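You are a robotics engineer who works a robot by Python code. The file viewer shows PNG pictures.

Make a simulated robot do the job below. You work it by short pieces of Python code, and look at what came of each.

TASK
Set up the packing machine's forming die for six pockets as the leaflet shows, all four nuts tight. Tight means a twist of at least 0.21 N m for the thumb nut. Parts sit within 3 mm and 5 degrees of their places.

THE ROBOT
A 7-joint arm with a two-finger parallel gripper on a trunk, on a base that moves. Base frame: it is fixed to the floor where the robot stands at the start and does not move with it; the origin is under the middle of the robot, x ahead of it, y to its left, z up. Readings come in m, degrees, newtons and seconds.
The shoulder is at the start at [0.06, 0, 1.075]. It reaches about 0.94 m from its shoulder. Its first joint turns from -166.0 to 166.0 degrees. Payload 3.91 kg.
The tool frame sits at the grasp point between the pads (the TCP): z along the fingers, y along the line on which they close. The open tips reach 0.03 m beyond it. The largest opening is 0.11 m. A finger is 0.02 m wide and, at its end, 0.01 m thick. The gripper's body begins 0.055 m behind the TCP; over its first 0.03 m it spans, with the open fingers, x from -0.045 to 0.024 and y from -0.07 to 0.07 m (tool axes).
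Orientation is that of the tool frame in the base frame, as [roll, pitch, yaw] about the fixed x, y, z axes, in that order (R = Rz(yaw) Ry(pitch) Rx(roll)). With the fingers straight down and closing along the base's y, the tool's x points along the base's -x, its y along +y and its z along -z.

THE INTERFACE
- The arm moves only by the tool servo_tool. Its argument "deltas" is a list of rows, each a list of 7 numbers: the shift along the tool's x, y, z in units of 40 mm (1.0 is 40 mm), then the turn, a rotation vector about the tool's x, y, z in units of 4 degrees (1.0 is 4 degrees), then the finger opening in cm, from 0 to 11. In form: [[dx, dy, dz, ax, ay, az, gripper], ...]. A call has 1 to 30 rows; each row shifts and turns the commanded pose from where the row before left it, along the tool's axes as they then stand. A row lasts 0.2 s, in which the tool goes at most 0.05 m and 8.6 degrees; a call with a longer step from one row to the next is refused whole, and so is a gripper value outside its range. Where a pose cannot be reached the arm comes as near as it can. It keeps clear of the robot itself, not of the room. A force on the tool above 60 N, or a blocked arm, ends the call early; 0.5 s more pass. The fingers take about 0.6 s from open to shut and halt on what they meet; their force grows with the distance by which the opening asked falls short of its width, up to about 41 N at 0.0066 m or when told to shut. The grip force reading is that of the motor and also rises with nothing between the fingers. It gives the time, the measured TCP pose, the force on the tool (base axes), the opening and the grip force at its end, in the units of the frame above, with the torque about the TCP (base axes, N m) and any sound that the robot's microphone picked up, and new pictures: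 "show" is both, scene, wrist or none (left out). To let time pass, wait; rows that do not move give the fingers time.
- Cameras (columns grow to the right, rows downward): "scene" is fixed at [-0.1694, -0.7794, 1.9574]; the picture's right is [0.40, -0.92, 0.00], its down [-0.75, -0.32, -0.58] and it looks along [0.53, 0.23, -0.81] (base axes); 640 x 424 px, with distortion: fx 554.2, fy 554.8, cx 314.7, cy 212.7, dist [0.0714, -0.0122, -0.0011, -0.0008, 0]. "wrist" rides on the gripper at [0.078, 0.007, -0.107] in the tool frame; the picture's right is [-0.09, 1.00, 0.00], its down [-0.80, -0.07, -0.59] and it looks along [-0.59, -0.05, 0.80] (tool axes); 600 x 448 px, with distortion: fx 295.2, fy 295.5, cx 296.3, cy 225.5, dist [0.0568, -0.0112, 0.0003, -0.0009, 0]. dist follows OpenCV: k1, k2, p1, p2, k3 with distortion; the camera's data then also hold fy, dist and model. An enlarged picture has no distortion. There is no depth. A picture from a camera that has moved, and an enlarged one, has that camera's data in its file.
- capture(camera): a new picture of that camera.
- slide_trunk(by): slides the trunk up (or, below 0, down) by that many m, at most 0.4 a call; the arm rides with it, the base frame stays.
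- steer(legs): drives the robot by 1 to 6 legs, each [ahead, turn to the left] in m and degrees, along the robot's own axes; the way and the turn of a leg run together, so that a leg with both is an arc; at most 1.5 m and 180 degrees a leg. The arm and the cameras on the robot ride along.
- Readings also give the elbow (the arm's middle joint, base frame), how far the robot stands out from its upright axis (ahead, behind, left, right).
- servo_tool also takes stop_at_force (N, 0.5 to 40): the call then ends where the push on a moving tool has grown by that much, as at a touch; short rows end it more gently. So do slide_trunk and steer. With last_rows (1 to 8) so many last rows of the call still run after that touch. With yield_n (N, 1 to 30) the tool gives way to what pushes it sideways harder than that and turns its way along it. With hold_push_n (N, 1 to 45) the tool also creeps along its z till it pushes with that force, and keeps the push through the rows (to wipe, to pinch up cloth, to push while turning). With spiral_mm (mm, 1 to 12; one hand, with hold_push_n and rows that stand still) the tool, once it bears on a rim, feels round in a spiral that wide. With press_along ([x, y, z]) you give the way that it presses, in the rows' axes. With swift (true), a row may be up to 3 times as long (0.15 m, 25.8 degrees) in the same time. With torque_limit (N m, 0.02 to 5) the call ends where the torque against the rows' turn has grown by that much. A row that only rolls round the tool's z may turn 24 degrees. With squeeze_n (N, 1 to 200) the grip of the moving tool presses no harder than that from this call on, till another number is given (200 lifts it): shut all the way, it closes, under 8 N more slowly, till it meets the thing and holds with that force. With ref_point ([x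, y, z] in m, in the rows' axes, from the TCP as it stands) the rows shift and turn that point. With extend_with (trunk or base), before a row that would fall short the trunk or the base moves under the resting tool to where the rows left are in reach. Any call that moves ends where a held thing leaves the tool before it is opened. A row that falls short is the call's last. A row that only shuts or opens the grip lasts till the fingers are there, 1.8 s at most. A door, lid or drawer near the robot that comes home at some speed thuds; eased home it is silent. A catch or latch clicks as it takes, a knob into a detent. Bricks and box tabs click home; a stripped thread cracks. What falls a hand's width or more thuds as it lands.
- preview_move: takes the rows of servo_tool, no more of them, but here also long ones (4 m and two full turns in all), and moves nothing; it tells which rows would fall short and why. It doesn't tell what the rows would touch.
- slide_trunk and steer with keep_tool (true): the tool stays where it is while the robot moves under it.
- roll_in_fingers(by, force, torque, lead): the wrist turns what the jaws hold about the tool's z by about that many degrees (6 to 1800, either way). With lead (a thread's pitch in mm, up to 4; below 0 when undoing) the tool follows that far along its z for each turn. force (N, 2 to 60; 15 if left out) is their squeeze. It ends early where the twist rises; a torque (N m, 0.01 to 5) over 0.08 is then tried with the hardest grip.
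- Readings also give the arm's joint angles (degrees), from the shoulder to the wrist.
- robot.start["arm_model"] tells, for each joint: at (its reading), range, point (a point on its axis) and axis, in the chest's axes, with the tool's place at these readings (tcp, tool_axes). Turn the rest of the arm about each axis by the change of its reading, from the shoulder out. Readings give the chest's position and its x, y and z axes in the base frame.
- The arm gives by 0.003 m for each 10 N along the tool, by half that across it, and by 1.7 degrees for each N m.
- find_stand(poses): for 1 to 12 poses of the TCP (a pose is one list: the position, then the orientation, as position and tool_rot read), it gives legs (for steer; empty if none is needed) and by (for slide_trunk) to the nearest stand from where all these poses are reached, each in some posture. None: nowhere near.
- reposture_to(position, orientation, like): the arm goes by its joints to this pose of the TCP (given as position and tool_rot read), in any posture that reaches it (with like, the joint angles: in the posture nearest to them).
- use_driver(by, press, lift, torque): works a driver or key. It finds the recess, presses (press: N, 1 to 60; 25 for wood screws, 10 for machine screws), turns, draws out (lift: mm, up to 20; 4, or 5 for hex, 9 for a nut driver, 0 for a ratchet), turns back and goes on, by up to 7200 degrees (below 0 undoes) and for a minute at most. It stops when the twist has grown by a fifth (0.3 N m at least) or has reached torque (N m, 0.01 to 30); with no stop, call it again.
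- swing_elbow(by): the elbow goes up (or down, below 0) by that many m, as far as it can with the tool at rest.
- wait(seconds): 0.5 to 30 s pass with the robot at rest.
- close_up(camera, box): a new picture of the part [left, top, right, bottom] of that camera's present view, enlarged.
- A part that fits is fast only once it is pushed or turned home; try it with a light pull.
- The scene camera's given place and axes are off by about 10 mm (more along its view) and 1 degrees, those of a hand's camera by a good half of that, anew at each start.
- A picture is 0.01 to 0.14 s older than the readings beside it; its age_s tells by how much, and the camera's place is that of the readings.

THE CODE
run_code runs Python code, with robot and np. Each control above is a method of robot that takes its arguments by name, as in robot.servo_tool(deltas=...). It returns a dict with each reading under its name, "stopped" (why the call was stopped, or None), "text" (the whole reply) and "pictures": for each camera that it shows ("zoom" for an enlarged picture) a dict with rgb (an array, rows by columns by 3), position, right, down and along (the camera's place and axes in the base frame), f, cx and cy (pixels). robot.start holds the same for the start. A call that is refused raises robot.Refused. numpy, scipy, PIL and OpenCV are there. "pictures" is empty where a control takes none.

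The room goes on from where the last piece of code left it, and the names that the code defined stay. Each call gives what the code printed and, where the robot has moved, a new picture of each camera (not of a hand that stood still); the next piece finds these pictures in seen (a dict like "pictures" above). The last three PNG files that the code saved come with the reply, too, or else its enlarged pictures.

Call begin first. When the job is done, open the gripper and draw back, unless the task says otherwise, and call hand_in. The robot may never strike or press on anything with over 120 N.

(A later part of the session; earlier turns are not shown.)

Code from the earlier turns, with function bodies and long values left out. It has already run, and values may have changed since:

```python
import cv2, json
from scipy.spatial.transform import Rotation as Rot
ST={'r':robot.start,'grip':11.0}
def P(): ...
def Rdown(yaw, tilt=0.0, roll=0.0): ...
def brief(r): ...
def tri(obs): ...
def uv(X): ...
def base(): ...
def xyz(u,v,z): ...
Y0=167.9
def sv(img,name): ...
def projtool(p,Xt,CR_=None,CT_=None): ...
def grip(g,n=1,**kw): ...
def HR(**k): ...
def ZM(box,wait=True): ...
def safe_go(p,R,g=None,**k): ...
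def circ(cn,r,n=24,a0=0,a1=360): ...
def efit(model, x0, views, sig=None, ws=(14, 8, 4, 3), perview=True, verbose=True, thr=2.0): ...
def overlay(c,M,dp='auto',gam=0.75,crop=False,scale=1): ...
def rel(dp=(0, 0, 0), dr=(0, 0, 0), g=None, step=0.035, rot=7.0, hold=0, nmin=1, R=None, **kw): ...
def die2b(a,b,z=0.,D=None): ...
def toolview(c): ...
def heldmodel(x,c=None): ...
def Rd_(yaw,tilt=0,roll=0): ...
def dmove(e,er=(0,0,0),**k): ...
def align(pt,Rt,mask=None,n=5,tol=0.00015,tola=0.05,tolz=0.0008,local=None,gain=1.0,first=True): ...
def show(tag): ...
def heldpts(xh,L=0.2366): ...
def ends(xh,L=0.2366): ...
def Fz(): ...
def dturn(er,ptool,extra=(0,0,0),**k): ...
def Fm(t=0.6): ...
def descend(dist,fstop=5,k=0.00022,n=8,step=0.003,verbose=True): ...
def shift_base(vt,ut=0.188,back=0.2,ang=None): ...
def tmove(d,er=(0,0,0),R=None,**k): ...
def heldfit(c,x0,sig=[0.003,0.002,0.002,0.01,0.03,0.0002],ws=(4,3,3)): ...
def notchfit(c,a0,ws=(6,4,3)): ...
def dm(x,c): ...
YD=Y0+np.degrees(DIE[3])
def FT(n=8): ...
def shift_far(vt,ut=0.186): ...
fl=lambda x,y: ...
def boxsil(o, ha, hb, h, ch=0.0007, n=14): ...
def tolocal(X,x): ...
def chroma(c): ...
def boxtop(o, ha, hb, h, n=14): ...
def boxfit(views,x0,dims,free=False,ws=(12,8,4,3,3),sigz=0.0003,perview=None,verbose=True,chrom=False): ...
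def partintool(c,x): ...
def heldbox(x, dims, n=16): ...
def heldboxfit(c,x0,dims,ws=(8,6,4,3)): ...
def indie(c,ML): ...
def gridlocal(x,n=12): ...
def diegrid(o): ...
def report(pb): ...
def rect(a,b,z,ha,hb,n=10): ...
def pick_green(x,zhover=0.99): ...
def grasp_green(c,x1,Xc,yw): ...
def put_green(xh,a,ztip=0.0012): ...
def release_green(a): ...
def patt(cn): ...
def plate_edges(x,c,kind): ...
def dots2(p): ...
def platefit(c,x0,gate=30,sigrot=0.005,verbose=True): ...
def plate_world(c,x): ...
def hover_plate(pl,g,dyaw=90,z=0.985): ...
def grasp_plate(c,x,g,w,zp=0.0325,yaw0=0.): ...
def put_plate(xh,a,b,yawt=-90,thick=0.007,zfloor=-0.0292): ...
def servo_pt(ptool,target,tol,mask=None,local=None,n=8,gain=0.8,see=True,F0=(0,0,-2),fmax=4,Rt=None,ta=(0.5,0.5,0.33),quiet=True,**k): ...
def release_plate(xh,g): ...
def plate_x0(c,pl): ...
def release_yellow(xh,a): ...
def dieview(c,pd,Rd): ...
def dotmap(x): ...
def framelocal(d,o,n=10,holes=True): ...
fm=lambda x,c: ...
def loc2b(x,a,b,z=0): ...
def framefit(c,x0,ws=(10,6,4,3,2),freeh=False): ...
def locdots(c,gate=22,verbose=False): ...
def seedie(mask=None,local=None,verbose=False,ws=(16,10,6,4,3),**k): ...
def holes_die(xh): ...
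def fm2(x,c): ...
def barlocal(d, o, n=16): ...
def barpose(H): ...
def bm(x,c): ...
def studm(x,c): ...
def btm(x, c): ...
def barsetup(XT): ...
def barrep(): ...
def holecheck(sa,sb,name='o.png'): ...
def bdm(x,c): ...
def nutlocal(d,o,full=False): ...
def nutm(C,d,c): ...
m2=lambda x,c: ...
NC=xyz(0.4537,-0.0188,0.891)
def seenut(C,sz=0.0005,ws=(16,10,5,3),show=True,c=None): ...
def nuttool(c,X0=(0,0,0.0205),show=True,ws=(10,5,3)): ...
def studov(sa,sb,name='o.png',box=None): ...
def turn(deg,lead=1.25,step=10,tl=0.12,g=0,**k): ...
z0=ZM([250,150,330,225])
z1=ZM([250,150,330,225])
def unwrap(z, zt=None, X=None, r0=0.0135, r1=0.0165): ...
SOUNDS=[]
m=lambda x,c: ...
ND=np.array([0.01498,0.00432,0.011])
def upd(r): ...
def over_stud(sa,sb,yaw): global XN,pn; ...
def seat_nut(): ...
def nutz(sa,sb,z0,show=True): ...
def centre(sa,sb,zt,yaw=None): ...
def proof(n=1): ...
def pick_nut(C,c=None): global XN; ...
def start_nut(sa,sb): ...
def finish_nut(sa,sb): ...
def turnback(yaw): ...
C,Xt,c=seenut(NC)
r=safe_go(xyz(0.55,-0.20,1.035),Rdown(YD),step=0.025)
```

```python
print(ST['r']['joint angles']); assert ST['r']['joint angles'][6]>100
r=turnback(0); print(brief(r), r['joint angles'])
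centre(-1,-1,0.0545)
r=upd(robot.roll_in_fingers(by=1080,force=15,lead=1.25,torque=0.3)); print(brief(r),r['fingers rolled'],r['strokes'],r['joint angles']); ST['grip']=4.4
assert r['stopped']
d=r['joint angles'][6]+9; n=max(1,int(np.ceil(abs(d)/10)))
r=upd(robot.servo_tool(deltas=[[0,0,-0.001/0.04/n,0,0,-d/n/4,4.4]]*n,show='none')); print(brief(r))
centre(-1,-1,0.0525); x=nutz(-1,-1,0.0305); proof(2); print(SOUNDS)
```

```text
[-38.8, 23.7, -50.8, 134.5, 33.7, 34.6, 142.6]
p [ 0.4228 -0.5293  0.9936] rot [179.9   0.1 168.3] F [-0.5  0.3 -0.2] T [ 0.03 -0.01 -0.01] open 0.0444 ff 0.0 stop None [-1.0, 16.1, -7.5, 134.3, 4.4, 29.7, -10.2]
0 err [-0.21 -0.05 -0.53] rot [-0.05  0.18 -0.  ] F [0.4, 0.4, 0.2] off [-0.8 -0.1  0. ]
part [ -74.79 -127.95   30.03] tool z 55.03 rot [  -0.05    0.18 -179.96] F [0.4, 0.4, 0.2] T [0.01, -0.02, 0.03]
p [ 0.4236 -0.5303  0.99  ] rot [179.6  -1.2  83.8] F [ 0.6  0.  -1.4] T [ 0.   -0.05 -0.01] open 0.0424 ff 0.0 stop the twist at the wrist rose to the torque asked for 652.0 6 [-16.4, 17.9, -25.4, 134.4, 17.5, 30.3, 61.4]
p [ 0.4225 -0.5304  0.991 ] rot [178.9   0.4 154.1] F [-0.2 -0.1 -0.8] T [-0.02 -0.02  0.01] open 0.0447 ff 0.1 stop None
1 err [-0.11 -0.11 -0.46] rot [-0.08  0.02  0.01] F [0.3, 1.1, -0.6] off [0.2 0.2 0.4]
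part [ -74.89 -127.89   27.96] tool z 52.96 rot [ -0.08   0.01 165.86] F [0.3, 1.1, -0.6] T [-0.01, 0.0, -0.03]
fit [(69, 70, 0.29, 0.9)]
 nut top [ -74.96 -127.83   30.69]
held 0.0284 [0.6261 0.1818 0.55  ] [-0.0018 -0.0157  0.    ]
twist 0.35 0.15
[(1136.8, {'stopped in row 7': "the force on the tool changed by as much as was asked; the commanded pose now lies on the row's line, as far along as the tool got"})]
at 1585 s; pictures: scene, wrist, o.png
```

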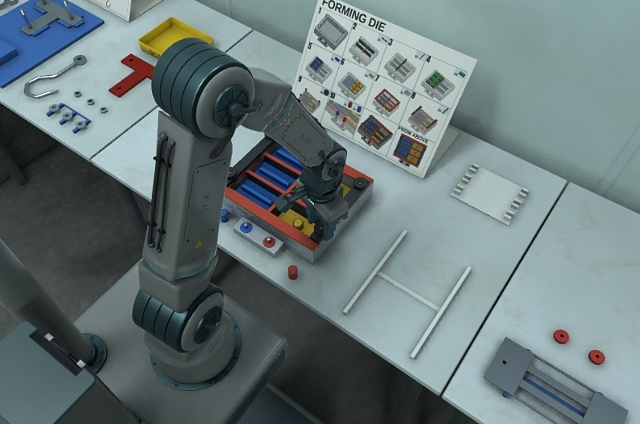

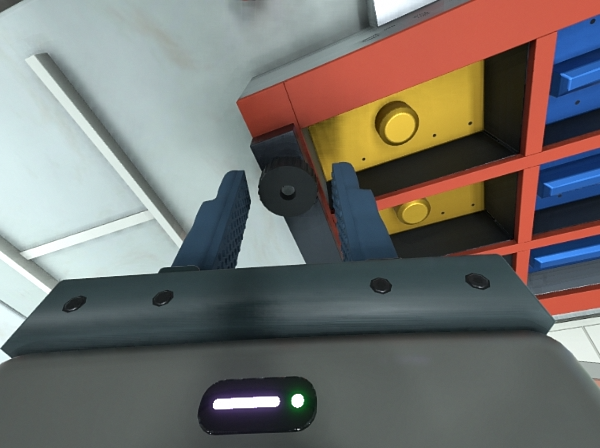

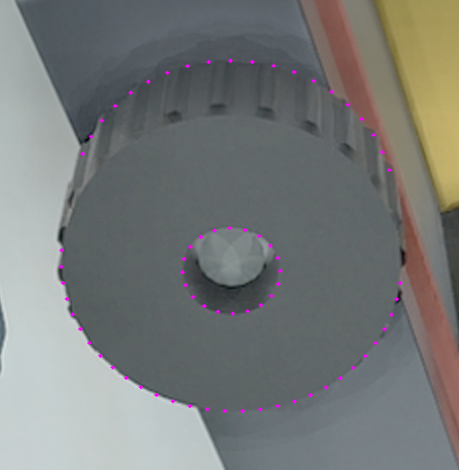

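```python
def recheck(sa,sb,yaw=0):
    r=rel([0,0,1.035-P()[2]],step=0.012)
    r=safe_go(die2b(sa*0.075,sb*0.128,0.097),Rdown(YD+yaw),g=4.4,step=0.025)
    r=safe_go(die2b(sa*0.075,sb*0.128,0.068),Rdown(YD+yaw),step=0.01)
    centre(sa,sb,0.0525); x=nutz(sa,sb,0.0305); proof(1)
recheck(1,-1); recheck(-1,1)
r=rel([0,0,1.06-P()[2]],step=0.012); print(brief(r), SOUNDS[1:])
```

```text
2 err [ 0.11  0.4  -0.49] rot [ 0.01 -0.17 -0.01] F [0.0, 0.1, -0.2] off [-0.6 -0.2 -0.6]
part [  74.89 -128.4    27.99] tool z 52.99 rot [  0.01  -0.17 179.98] F [0.0, 0.1, -0.2] T [0.0, 0.02, 0.0]
fit [(69, 70, 0.36, 0.83)]
 nut top [  75.11 -127.83   30.82]
held 0.0288 [-0.2635  1.0176  0.    ] [0.0392 0.0082 0.015 ]
twist 0.37 0.19
2 err [-0.19  0.13 -0.36] rot [ 0.04 -0.08 -0.02] F [0.4, -0.2, 0.0] off [ 0.   1.  -0.4]
part [-74.81 127.87  27.86] tool z 52.86 rot [   0.04   -0.08 -179.71] F [0.4, -0.2, 0.0] T [0.04, 0.04, 0.05]
fit [(70, 70, 0.27, 0.87)]
 nut top [-75.07 127.91  30.83]
held 0.0276 [-0.5384 -0.1124  0.55  ] [ 0.0296 -0.0194 -0.01  ]
twist 0.06 0.03
p [ 0.4752 -0.278   1.06  ] rot [179.9  -0.2 166.8] F [-0.5 -0.1  0.1] T [-0.01  0.   -0.03] open 0.0444 ff 0.0 stop None []
at 1610 s; pictures: scene, wrist, o.png
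```

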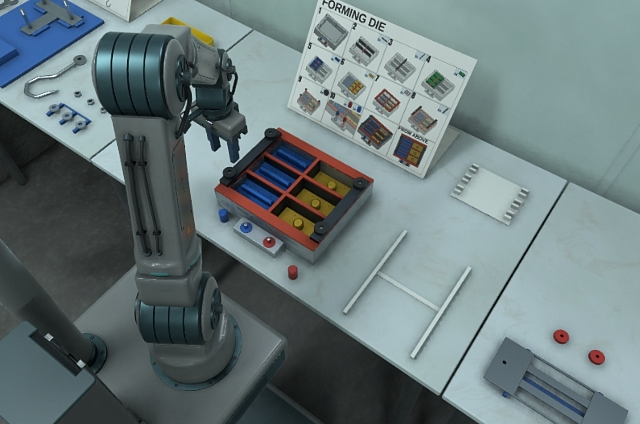

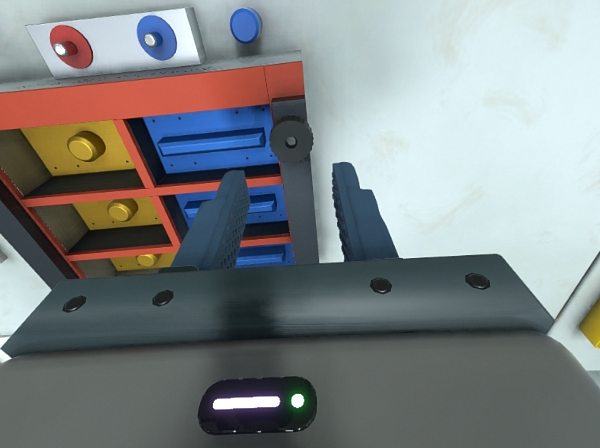

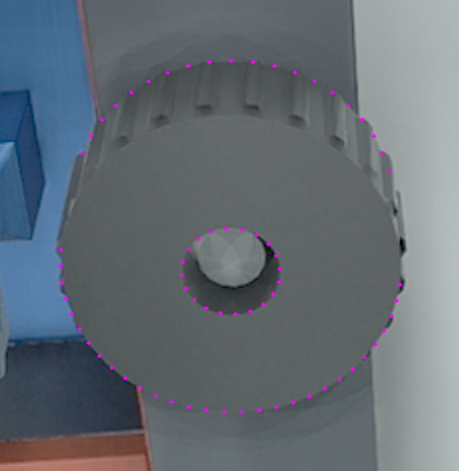

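```python
r=safe_go(die2b(-0.075,0.128,0.068),Rdown(YD),step=0.01)
centre(-1,1,0.0520)
za=ZM([250,150,330,225]); za['op']=0.0443
r=grip(0,1,squeeze_n=200); print(brief(r)); print(FT(2))
for i in range(5):
    r=upd(robot.servo_tool(deltas=[[0,0,0,0,0,0.75/4,0]]*2,show='none')); a=r['torque'][2]; y=r['tool_rot'][2]; b=upd(robot.wait(seconds=0.5))['torque'][2]; print('twist',a,b,y,r['finger_force'],r['opening'])
    if a>0.29: break
print(r['text'])
```

```text
6 err [0.24 0.13 0.37] rot [ 0.04 -0.07 -0.01] F [0.0, 0.0, 0.2] off [0.5 0.3 0. ]
part [-75.24 127.87  26.63] tool z 51.63 rot [   0.04   -0.07 -179.83] F [0.0, 0.0, 0.2] T [0.02, -0.02, -0.01]
p [ 0.4752 -0.2783  0.9889] rot [-179.9   -0.1  168.3] F [-0.3 -1.   0.3] T [ 0.04 -0.01 -0.04] open 0.0276 ff 41.1 stop None
(array([-0.4588, -0.249 , -0.05  ]), array([-0.0196, -0.0041,  0.005 ]))
twist 0.01 -0.01 167.0 40.0 0.0274
twist 0.03 0.0 165.4 39.7 0.0271
twist 0.24 0.22 164.1 38.8 0.027
twist 0.35 0.18 162.7 38.6 0.027
t: 1624.7
position: [0.4752, -0.2784, 0.9889]
tool_rot: [179.8, 0.2, 162.7]
contact_force: [2.5, 0.6, 0.2]
torque: [-0.06, -0.02, 0.35]
opening: 0.027
finger_force: 38.6
joint angles: [-33.7, 22.8, -1.3, 123.3, 0.9, 33.6, 37.2]
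elbow: [0.2635, -0.3581, 1.4614]
joints allow a turn about the tool's z of: [190.0, -270.0]
trunk travel left (down, up): [-0.573, 0.037]
robot x, y, heading: [0.0349, -0.4138, -11.9]
stands out: [0.464, 0.258, 0.279, 0.258]
chest position: [0.0338, -0.4124, 1.1287]
chest axes: [[0.9788, -0.205, -0.0003], [0.205, 0.9788, -0.0004], [0.0004, 0.0003, 1.0]]
at 1625 s; pictures: scene, wrist, 3707_zoom.png, 3708_zoom.png, 3710_zoom.png
```

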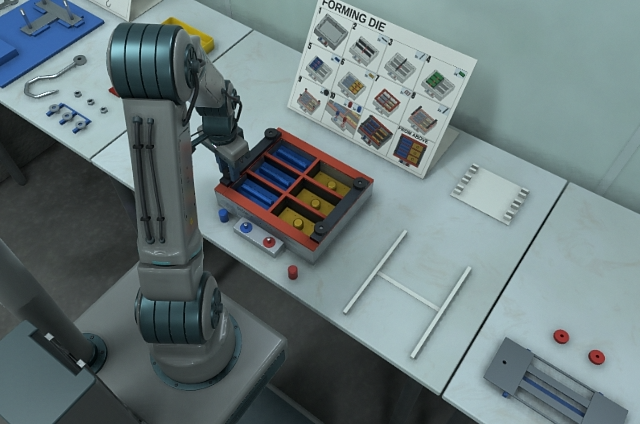

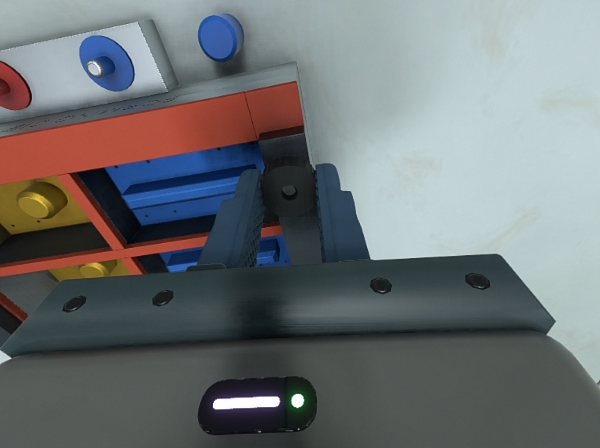

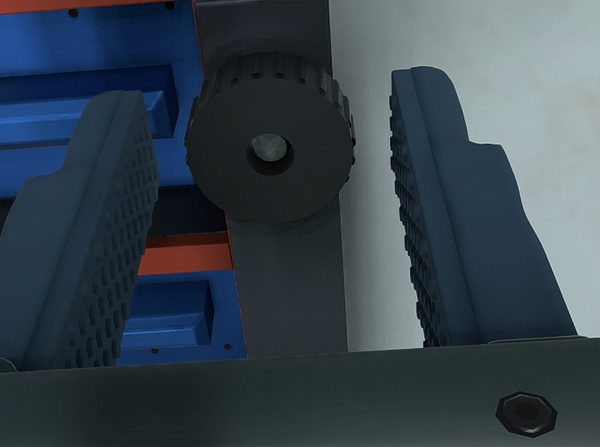

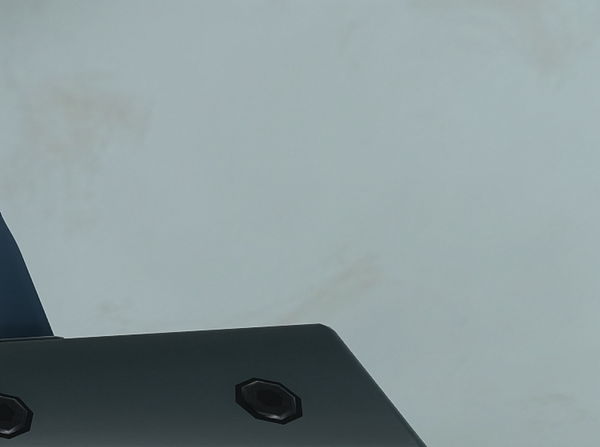

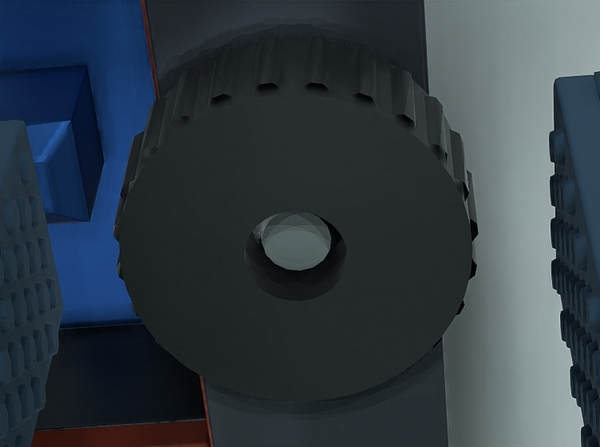

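```python
def nutang(z,X0=(0,0,0.021),ret=False):
    z.setdefault('op',ST['r']['opening']); t=toolview(z)
    def m(x,c):
        Rm=Rot.from_euler('x',180,degrees=True); M=np.vstack([circ((0,0,0),ND[1],40),circ((0,0,0),ND[0],20,140,220)]); return np.c_[Rm.apply(M[:,:3])+x,Rm.apply(M[:,3:])]
    X=efit(m,X0,[t],sig=[0.003,0.003,0.001],ws=(24,12,6,4),perview=False,thr=0.6,verbose=False)
    ph=np.radians(np.arange(-45,45,0.25)); rows=[]
    for d in np.linspace(-0.0005,0.003,15):
        q=projtool(z,X+np.c_[np.cos(ph),np.sin(ph),0*ph]*0.0153+[0,0,d]); rows.append(cv2.remap(z['rgb'].astype(np.float32).mean(2),q[None,:,0].astype(np.float32),q[None,:,1].astype(np.float32),cv2.INTER_LINEAR)[0])
    im=np.array(rows); s=np.log(im.min(0)+2); w=np.hanning(len(s)); s=s-np.polyval(np.polyfit(ph,s,2),ph)
    p=np.degrees(np.angle(-(s*w*np.exp(24j*ph)).sum()))/24   # rib angle about tool z (cw from above)
    yaw=z['R'].as_euler('xyz',degrees=True)[2]
    a=(p-yaw)%15
    print('nut angle (cw, mod 15) %.2f'%a,'centre',np.round(X*1000,2),'yaw %.2f'%yaw); return a
BOX=[250,150,330,225]
nutang(za)
zb=ZM(BOX); nutang(zb)
r=grip(4.4,3); zc=ZM(BOX); nutang(zc)
nutang(z0); nutang(z1)
sv(np.hstack([(255*(z['rgb']/255.)**0.45).astype(np.uint8) for z in(za,zb,zc)]),'z.png')
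```

```text
nut angle (cw, mod 15) 9.06 centre [-0.04  0.02 20.57] yaw 168.34
nut angle (cw, mod 15) 10.13 centre [-0.25 -0.02 21.2 ] yaw 162.25
nut angle (cw, mod 15) 9.93 centre [-0.77  0.48 20.83] yaw 162.32
nut angle (cw, mod 15) 4.87 centre [ 0.43  0.87 20.02] yaw 85.46
nut angle (cw, mod 15) 14.93 centre [-0.15 -0.07 21.32] yaw 77.21
at 1627 s; pictures: scene, wrist, z.png
```

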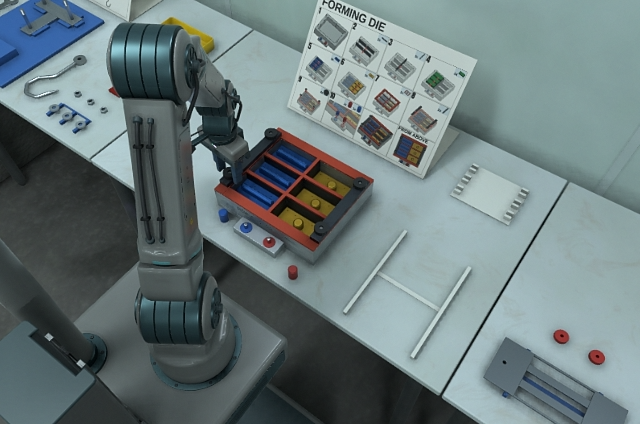

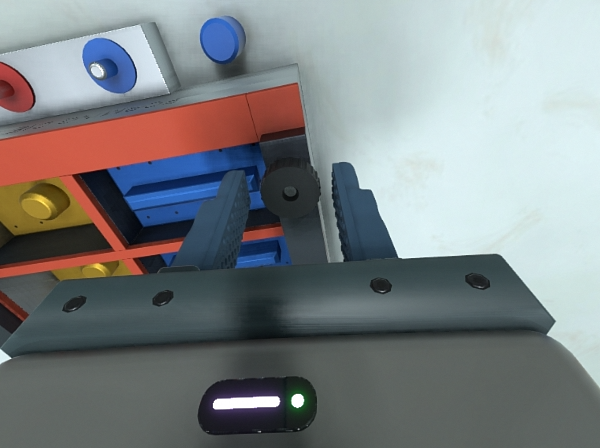

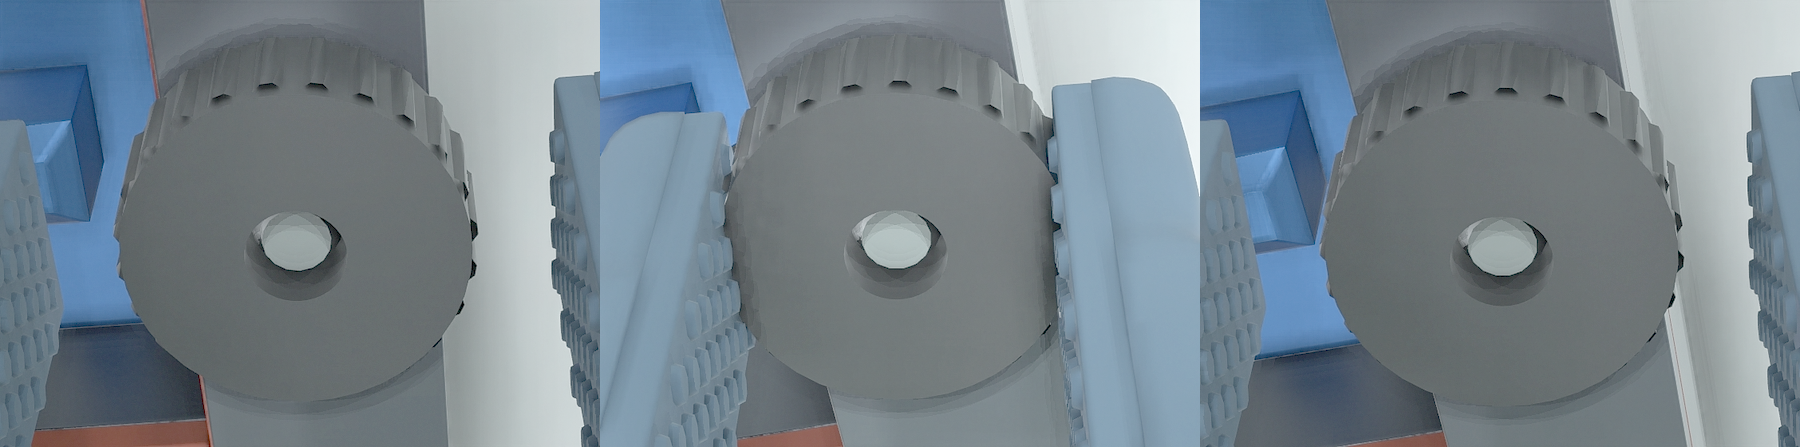

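```python
centre(-1,1,0.0520)
r=grip(0,1,squeeze_n=200); print(brief(r)); a0=nutang(ZM(BOX))
LOG=[]
for i in range(14):
    r=upd(robot.servo_tool(deltas=[[0,0,0,0,0,-1.25/4,0]]*2,torque_limit=0.65,show='none')); a=r['torque'][2]; y=r['tool_rot'][2]; st=r['stopped']; b=upd(robot.wait(seconds=0.5))['torque'][2]
    print('twist',a,b,y,r['opening'],bool(st),end=' '); an=nutang(ZM(BOX)); LOG.append((y,a,b,an))
    if i>3 and abs(a)<0.1 and abs(LOG[-2][1])<0.1: break
```

```text
7 err [-0.09  0.43 -0.15] rot [-0.03  0.01  0.02] F [0.1, 0.3, -0.5] off [ 0.1  0.9 -0.4]
part [-74.91 127.57  27.15] tool z 52.15 rot [ -0.03   0.01 174.07] F [0.1, 0.3, -0.5] T [0.02, 0.0, -0.01]
p [ 0.4752 -0.2783  0.9896] rot [-180.     0.   162.2] F [ 0.6  1.  -1.1] T [0.08 0.02 0.04] open 0.0271 ff 41.1 stop None
nut angle (cw, mod 15) 9.91 centre [ 0.2   0.01 21.09] yaw 162.27
twist -0.28 -0.12 164.1 0.0271 False nut angle (cw, mod 15) 7.64 centre [ 0.31  0.04 20.93] yaw 164.67
twist -0.33 -0.11 166.6 0.0271 False nut angle (cw, mod 15) 5.11 centre [ 0.26  0.02 21.  ] yaw 167.18
twist -0.11 -0.09 169.5 0.0271 False nut angle (cw, mod 15) 2.72 centre [ 0.26  0.01 20.98] yaw 169.54
twist -0.26 -0.09 171.6 0.0271 False nut angle (cw, mod 15) 14.99 centre [-0.07  0.   21.5 ] yaw 172.11
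twist -0.26 -0.08 174.1 0.0271 False nut angle (cw, mod 15) 12.67 centre [ 0.14  0.01 21.18] yaw 174.53
twist -0.23 -0.12 176.8 0.0271 False nut angle (cw, mod 15) 9.81 centre [ 0.18  0.03 21.12] yaw 177.32
twist -0.26 -0.12 179.0 0.0271 False nut angle (cw, mod 15) 7.46 centre [ 0.17  0.06 21.14] yaw 179.56
twist -0.27 -0.1 -178.2 0.0271 False nut angle (cw, mod 15) 4.70 centre [-0.09  0.03 21.54] yaw -177.71
twist -0.25 -0.1 -176.0 0.0271 False nut angle (cw, mod 15) 2.59 centre [ 0.13  0.04 21.23] yaw -175.55
twist -0.25 -0.13 -173.3 0.0271 False nut angle (cw, mod 15) 14.90 centre [-0.08  0.04 21.52] yaw -172.94
twist -0.27 -0.08 -170.8 0.0271 False nut angle (cw, mod 15) 12.51 centre [ 0.41  0.09 20.78] yaw -170.44
twist -0.26 -0.13 -168.1 0.0271 False nut angle (cw, mod 15) 9.86 centre [ 0.39  0.07 20.82] yaw -167.70
twist -0.24 -0.09 -165.9 0.0271 False nut angle (cw, mod 15) 7.71 centre [ 0.76  0.12 20.13] yaw -165.52
twist -0.21 -0.11 -163.0 0.0271 False nut angle (cw, mod 15) 4.90 centre [ 0.41  0.05 20.76] yaw -162.67
at 1658 s; pictures: scene, wrist, 3842_zoom.png, 3846_zoom.png, 3850_zoom.png
```

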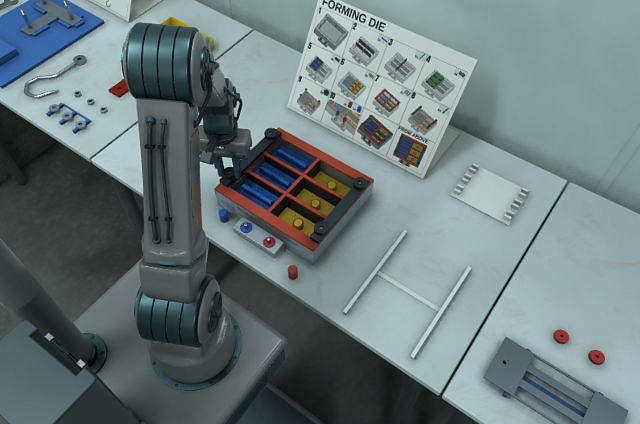

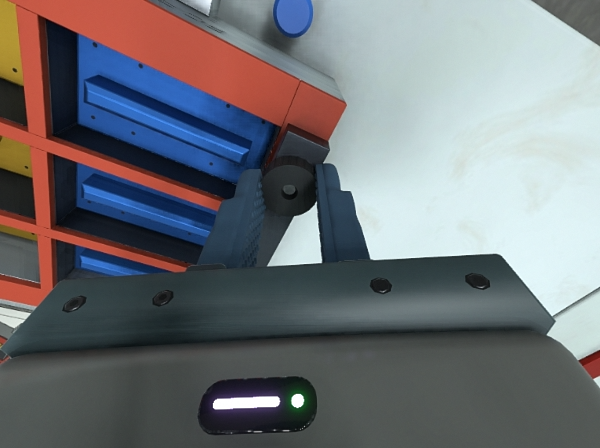

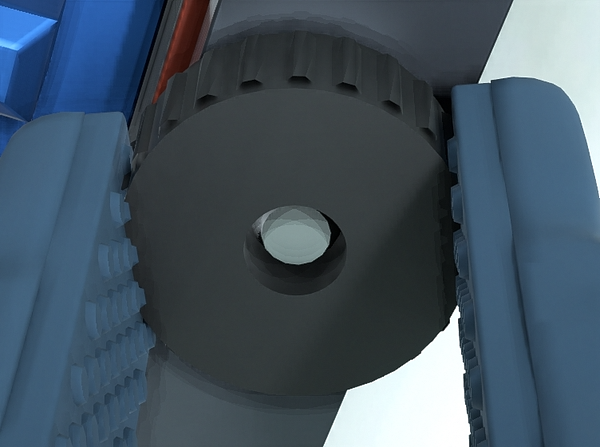

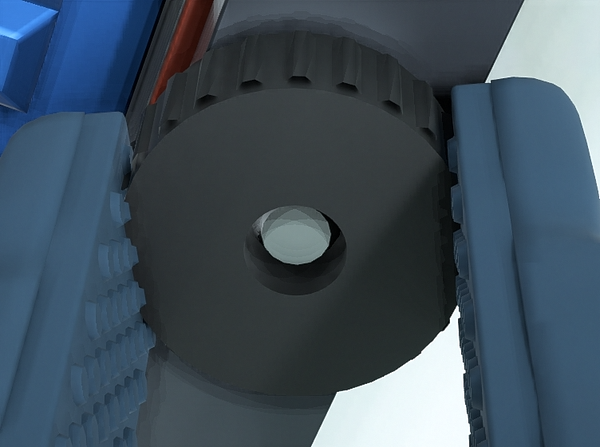

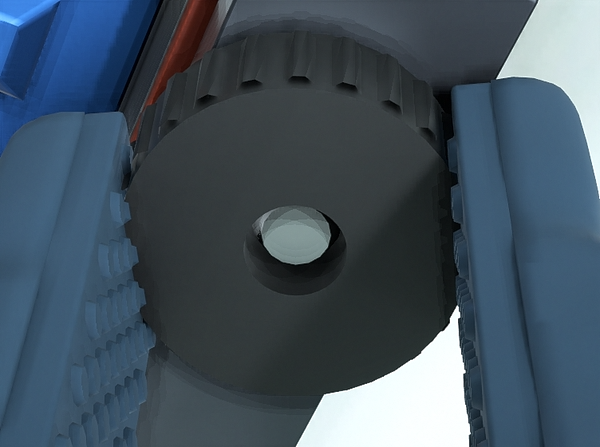

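```python
for i in range(14):
    r=upd(robot.servo_tool(deltas=[[0,0,0,0,0,1.25/4,0]]*2,torque_limit=0.6,show='none')); a=r['torque'][2]; y=r['tool_rot'][2]; st=r['stopped']; b=upd(robot.wait(seconds=0.5))['torque'][2]
    print('twist',a,b,y,r['opening'],bool(st))
    if st: break
an=nutang(ZM(BOX)); r=grip(4.4,3); an=nutang(ZM(BOX)); print(SOUNDS[1:])
r=rel([0,0,1.05-P()[2]],step=0.012); c=HR(); sv(c['rgb'],'w.png')
```

```text
twist 0.29 0.12 -164.7 0.0271 False
twist 0.32 0.13 -167.2 0.0271 False
twist 0.32 0.14 -169.7 0.0271 False
twist 0.28 0.13 -172.2 0.0271 False
twist 0.26 0.15 -174.6 0.0271 False
twist 0.29 0.12 -177.1 0.0271 False
twist 0.28 0.15 -179.6 0.0271 False
twist 0.35 0.17 178.0 0.0271 False
twist 0.31 0.14 175.5 0.0271 False
twist 0.29 0.2 172.6 0.0271 False
twist 0.27 0.24 170.4 0.0271 False
twist 0.33 0.21 167.9 0.0271 False
twist 0.34 0.21 165.8 0.0271 False
twist 0.38 0.18 163.1 0.0271 False
nut angle (cw, mod 15) 8.61 centre [ 0.21  0.01 21.2 ] yaw 162.70
nut angle (cw, mod 15) 8.66 centre [-0.04 -0.17 22.07] yaw 162.20
[]
at 1679 s; pictures: scene, wrist, w.png
```

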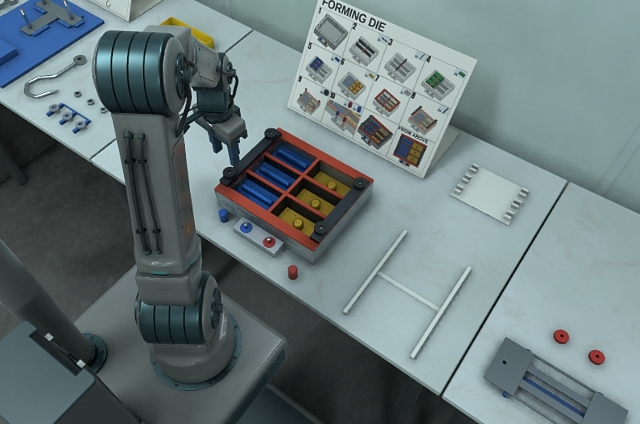

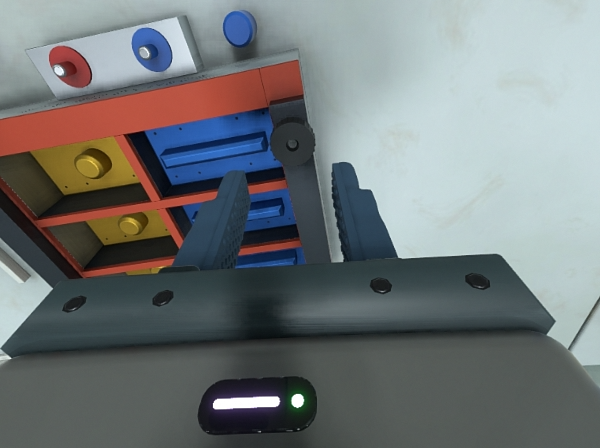

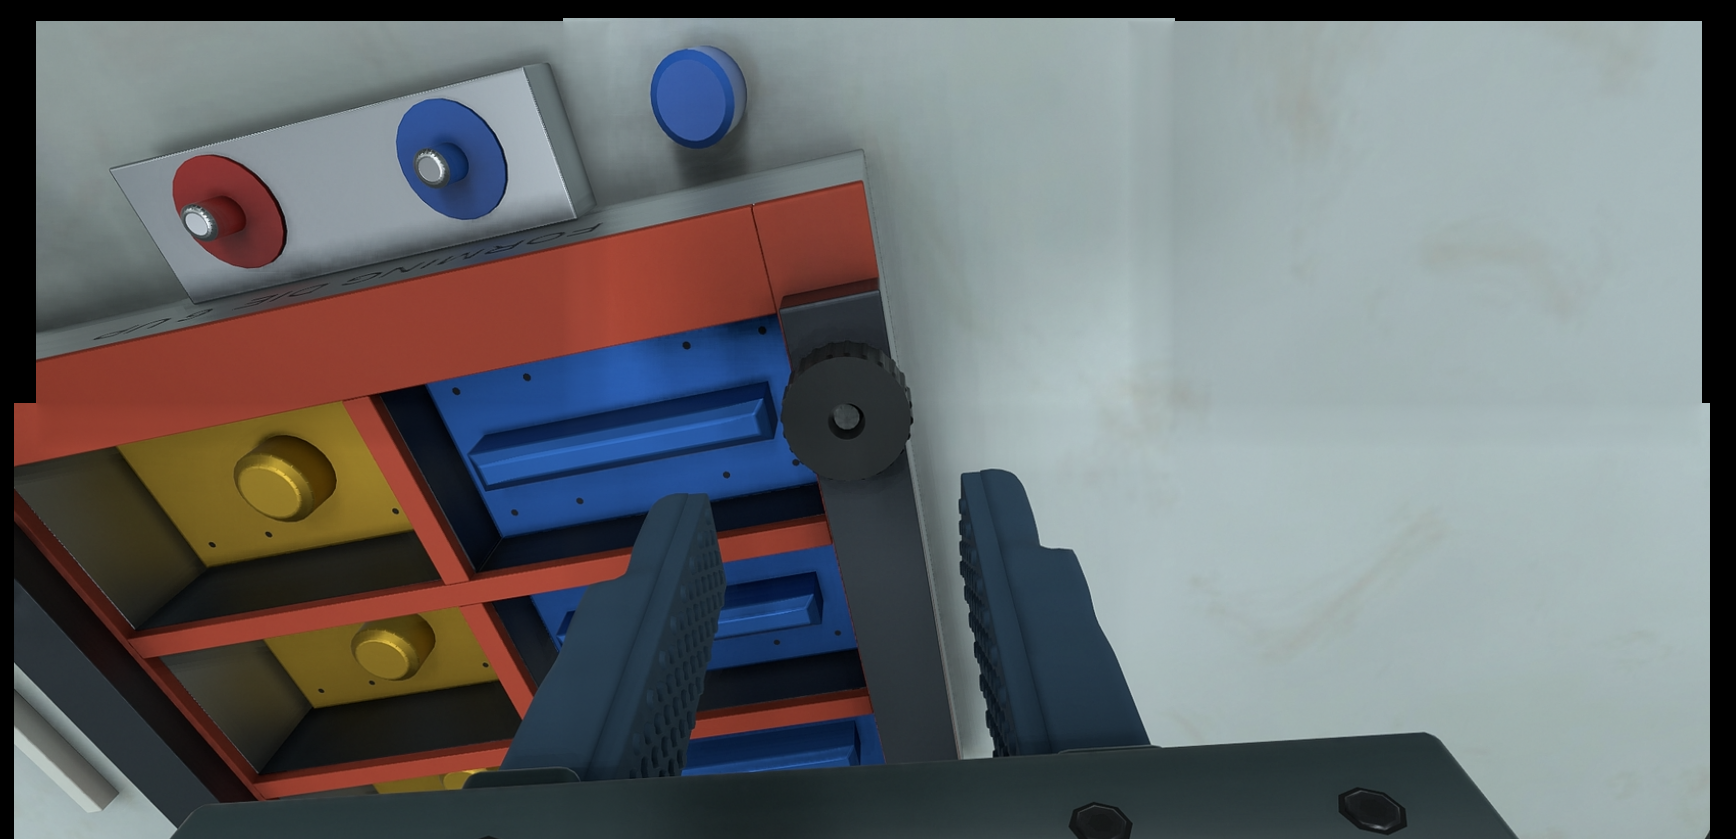

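```python
seedie(None,'dots',True); V1=ST['v']
r=safe_go(die2b(-0.06,0.03,0.125),Rdown(YD),step=0.025)
r=upd(robot.steer(legs=[[-0.10,0]])); print(base(),r['stopped'],uv(P()))
r=safe_go(die2b(-0.10,0.05,0.085),Rdown(YD),step=0.02); upd(robot.wait(seconds=0.5)); print(r['joint angles'])
seedie(None,'dots',True); V2=ST['v']
sv(V2['rgb'],'a.png')
r=safe_go(die2b(-0.125,-0.05,0.085),Rdown(YD),step=0.02); upd(robot.wait(seconds=0.5)); print(r['joint angles'])
seedie(None,'dots',True); V3=ST['v']
sv(V3['rgb'],'b.png')
```

```text
dots (14, 0.08) off [ 0.34 -0.06 -0.54] [ 0.04 -0.03  0.09] tool [-74.72 127.56 113.51] [-179.74    0.14  174.  ]
(np.float64(0.020270159864815628), np.float64(-0.40034537666751546), 0.40000000000000036) None [[ 0.4409 -0.2698  1.0642]]
[-21.4, 23.0, -3.5, 115.9, 2.5, 41.2, 16.1]
 dots (8, 0.05) off [0.01 1.05 0.44] [ 0.05 -0.06 -0.02] tool [-101.28   47.94   82.28] [ 179.67    0.01 -179.78]
[-11.9, 17.5, -5.9, 123.9, 2.3, 38.8, 4.7]
 dots (8, 0.05) off [ 0.47 -0.01  0.62] [-0.   -0.06  0.03] tool [-124.5   -47.77   86.48] [-179.58   -0.09  179.8 ]
at 1687 s; pictures: scene, wrist, a.png, b.png
```

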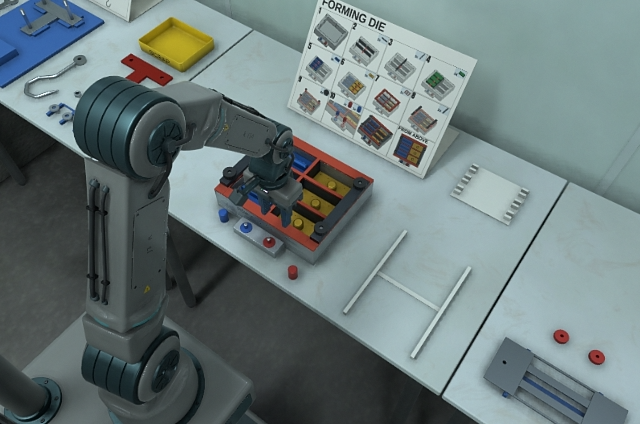

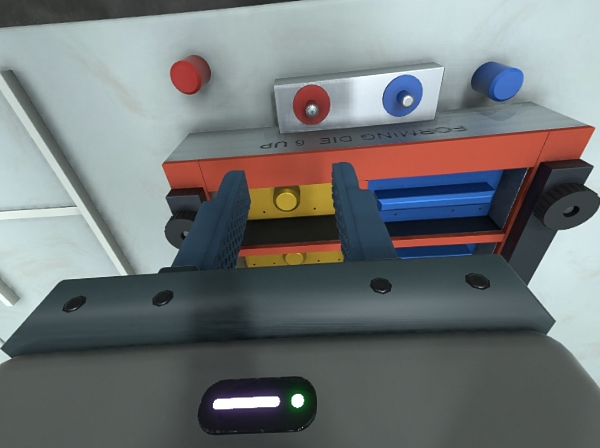

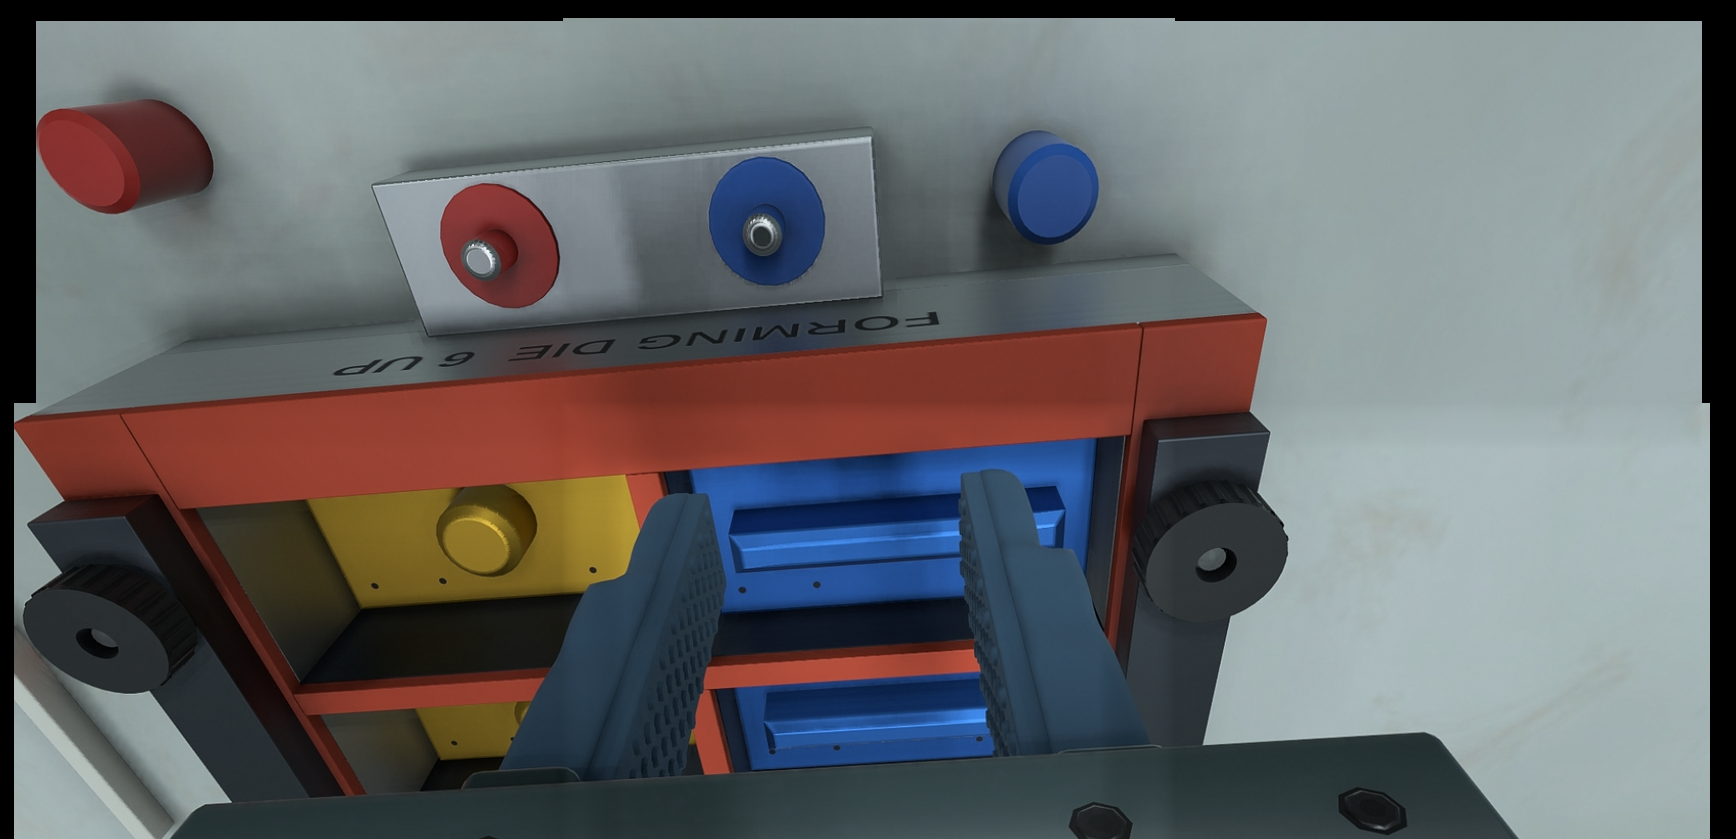

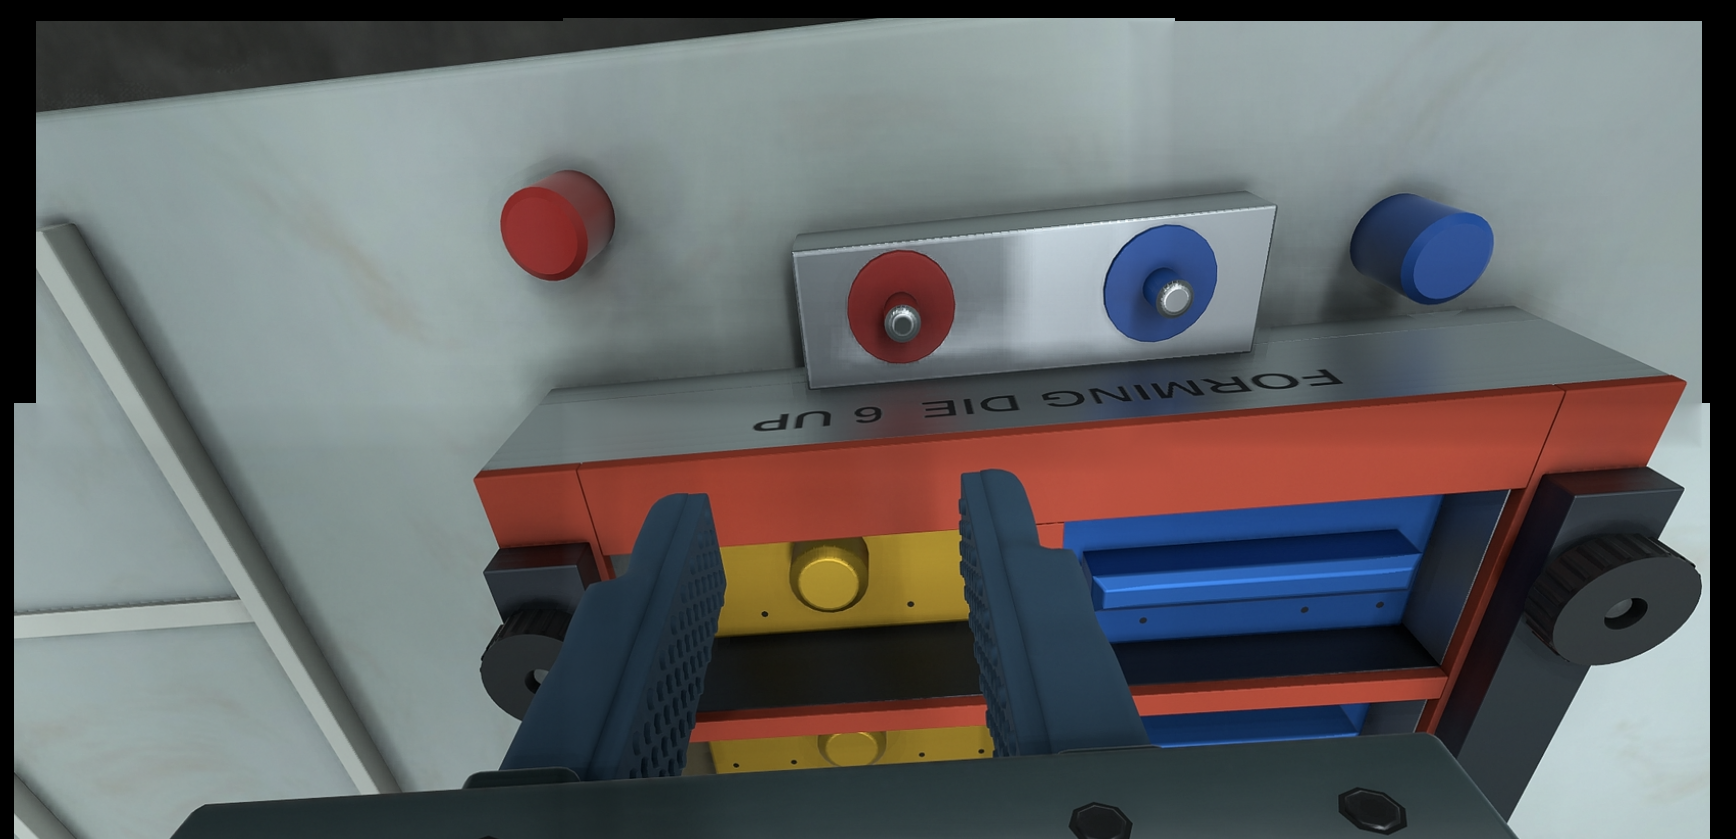

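```python
def t3(n,o):
    X,e=tri(o); print(n,np.round(X*1000,2),e); return X
nb=t3('nb',[(V1,(429,167)),(V2,(762,236)),(V3,(1175,298))]); nr=t3('nr',[(V1,(197,220)),(V2,(480,259)),(V3,(902,325))])
rb=t3('rb',[(V1,(452,159)),(V2,(767,221)),(V3,(1160,283))]); rr_=t3('rr',[(V1,(230,211)),(V2,(500,246)),(V3,(901,307))])
cb=t3('cb',[(V1,(692,100)),(V2,(1052,193)),(V3,(1450,259))]); cr=t3('cr',[(V2,(83,162)),(V3,(544,234))])
def caplocal(d,o,bottom=True):
    rt,R,ch,h=d; an=np.degrees(np.arctan2(o[1],o[0])); n=np.array([-np.sin(np.radians(an)),np.cos(np.radians(an)),0])
    L=[circ((0,0,0),rt,28),circ((0,0,-ch),R,16,an-75,an+85)]
    if bottom: L.append(circ((0,0,-h),R,16,an-65,an+73))
    return np.vstack(L)
def capm(C,d,c,**k):
    M=caplocal(d,np.array(c['position'])-C,**k); M[:,:3]+=C; return M
m=lambda x,c: np.vstack([capm(x[:3],x[6:],c),capm(x[3:6],x[6:],c)])
x=efit(m,[*cb,*cr,0.009,0.011,0.002,0.028],[V2,V3],sig=[0.002]*6+[0.002,0.002,0.001,0.004],ws=(8,5,3,3),thr=0.8,perview=False); print(x*1000)
CB,CRd,CD=x[:3].copy(),x[3:6].copy(),x[6:].copy()
mn=lambda x,c: np.vstack([circ((x[0],x[1],x[4]),x[6],36),circ((x[2],x[3],x[4]),x[6],36),circ((x[0],x[1],x[5]),x[7],16),circ((x[2],x[3],x[5]),x[7],16)])
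xn=efit(mn,[*nb[:2],*nr[:2],rb[2],nb[2],0.015,0.0025],[V1,V2,V3],sig=[0.001]*6+[0.002,0.001],ws=(6,4,3),thr=0.8,perview=False); print(xn*1000)
sv(np.vstack([overlay(v,np.vstack([m(x,v),mn(xn,v)]),gam=0.7)[60:400] for v in(V2,V3)]),'o.png')
z=ZM([290,80,340,130]); sv(z['rgb'],'z.png')
```

```text
nb [-139.02   32.88  -21.67] [0.2, 0.4, 0.2]
nr [-139.04  -32.93  -21.82] [0.5, 0.1, 0.6]
rb [-139.24   33.04  -35.97] [0.0, 0.0, 0.0]
rr [-139.11  -32.92  -36.05] [0.1, 0.1, 0.1]
cb [-140.3   100.44  -30.25] [0.3, 0.5, 0.2]
cr [-165.07 -117.6   -28.57] [0.1, 0.1]
fit [(116, 120, 0.08, 0.99), (120, 120, 0.1, 1.0)]
[-139.957   100.3968  -31.1755 -164.6053 -118.6377  -31.2658   10.4263   10.4431   -0.0406   27.8584]
fit [(104, 104, 0.51, 0.86), (104, 104, 0.39, 0.89), (104, 104, 0.33, 0.88)]
[-138.7894   32.8772 -138.7311  -33.0416  -35.8256  -20.9941   14.0966    2.5795]
at 1687 s; pictures: scene, wrist, o.png, z.png
```

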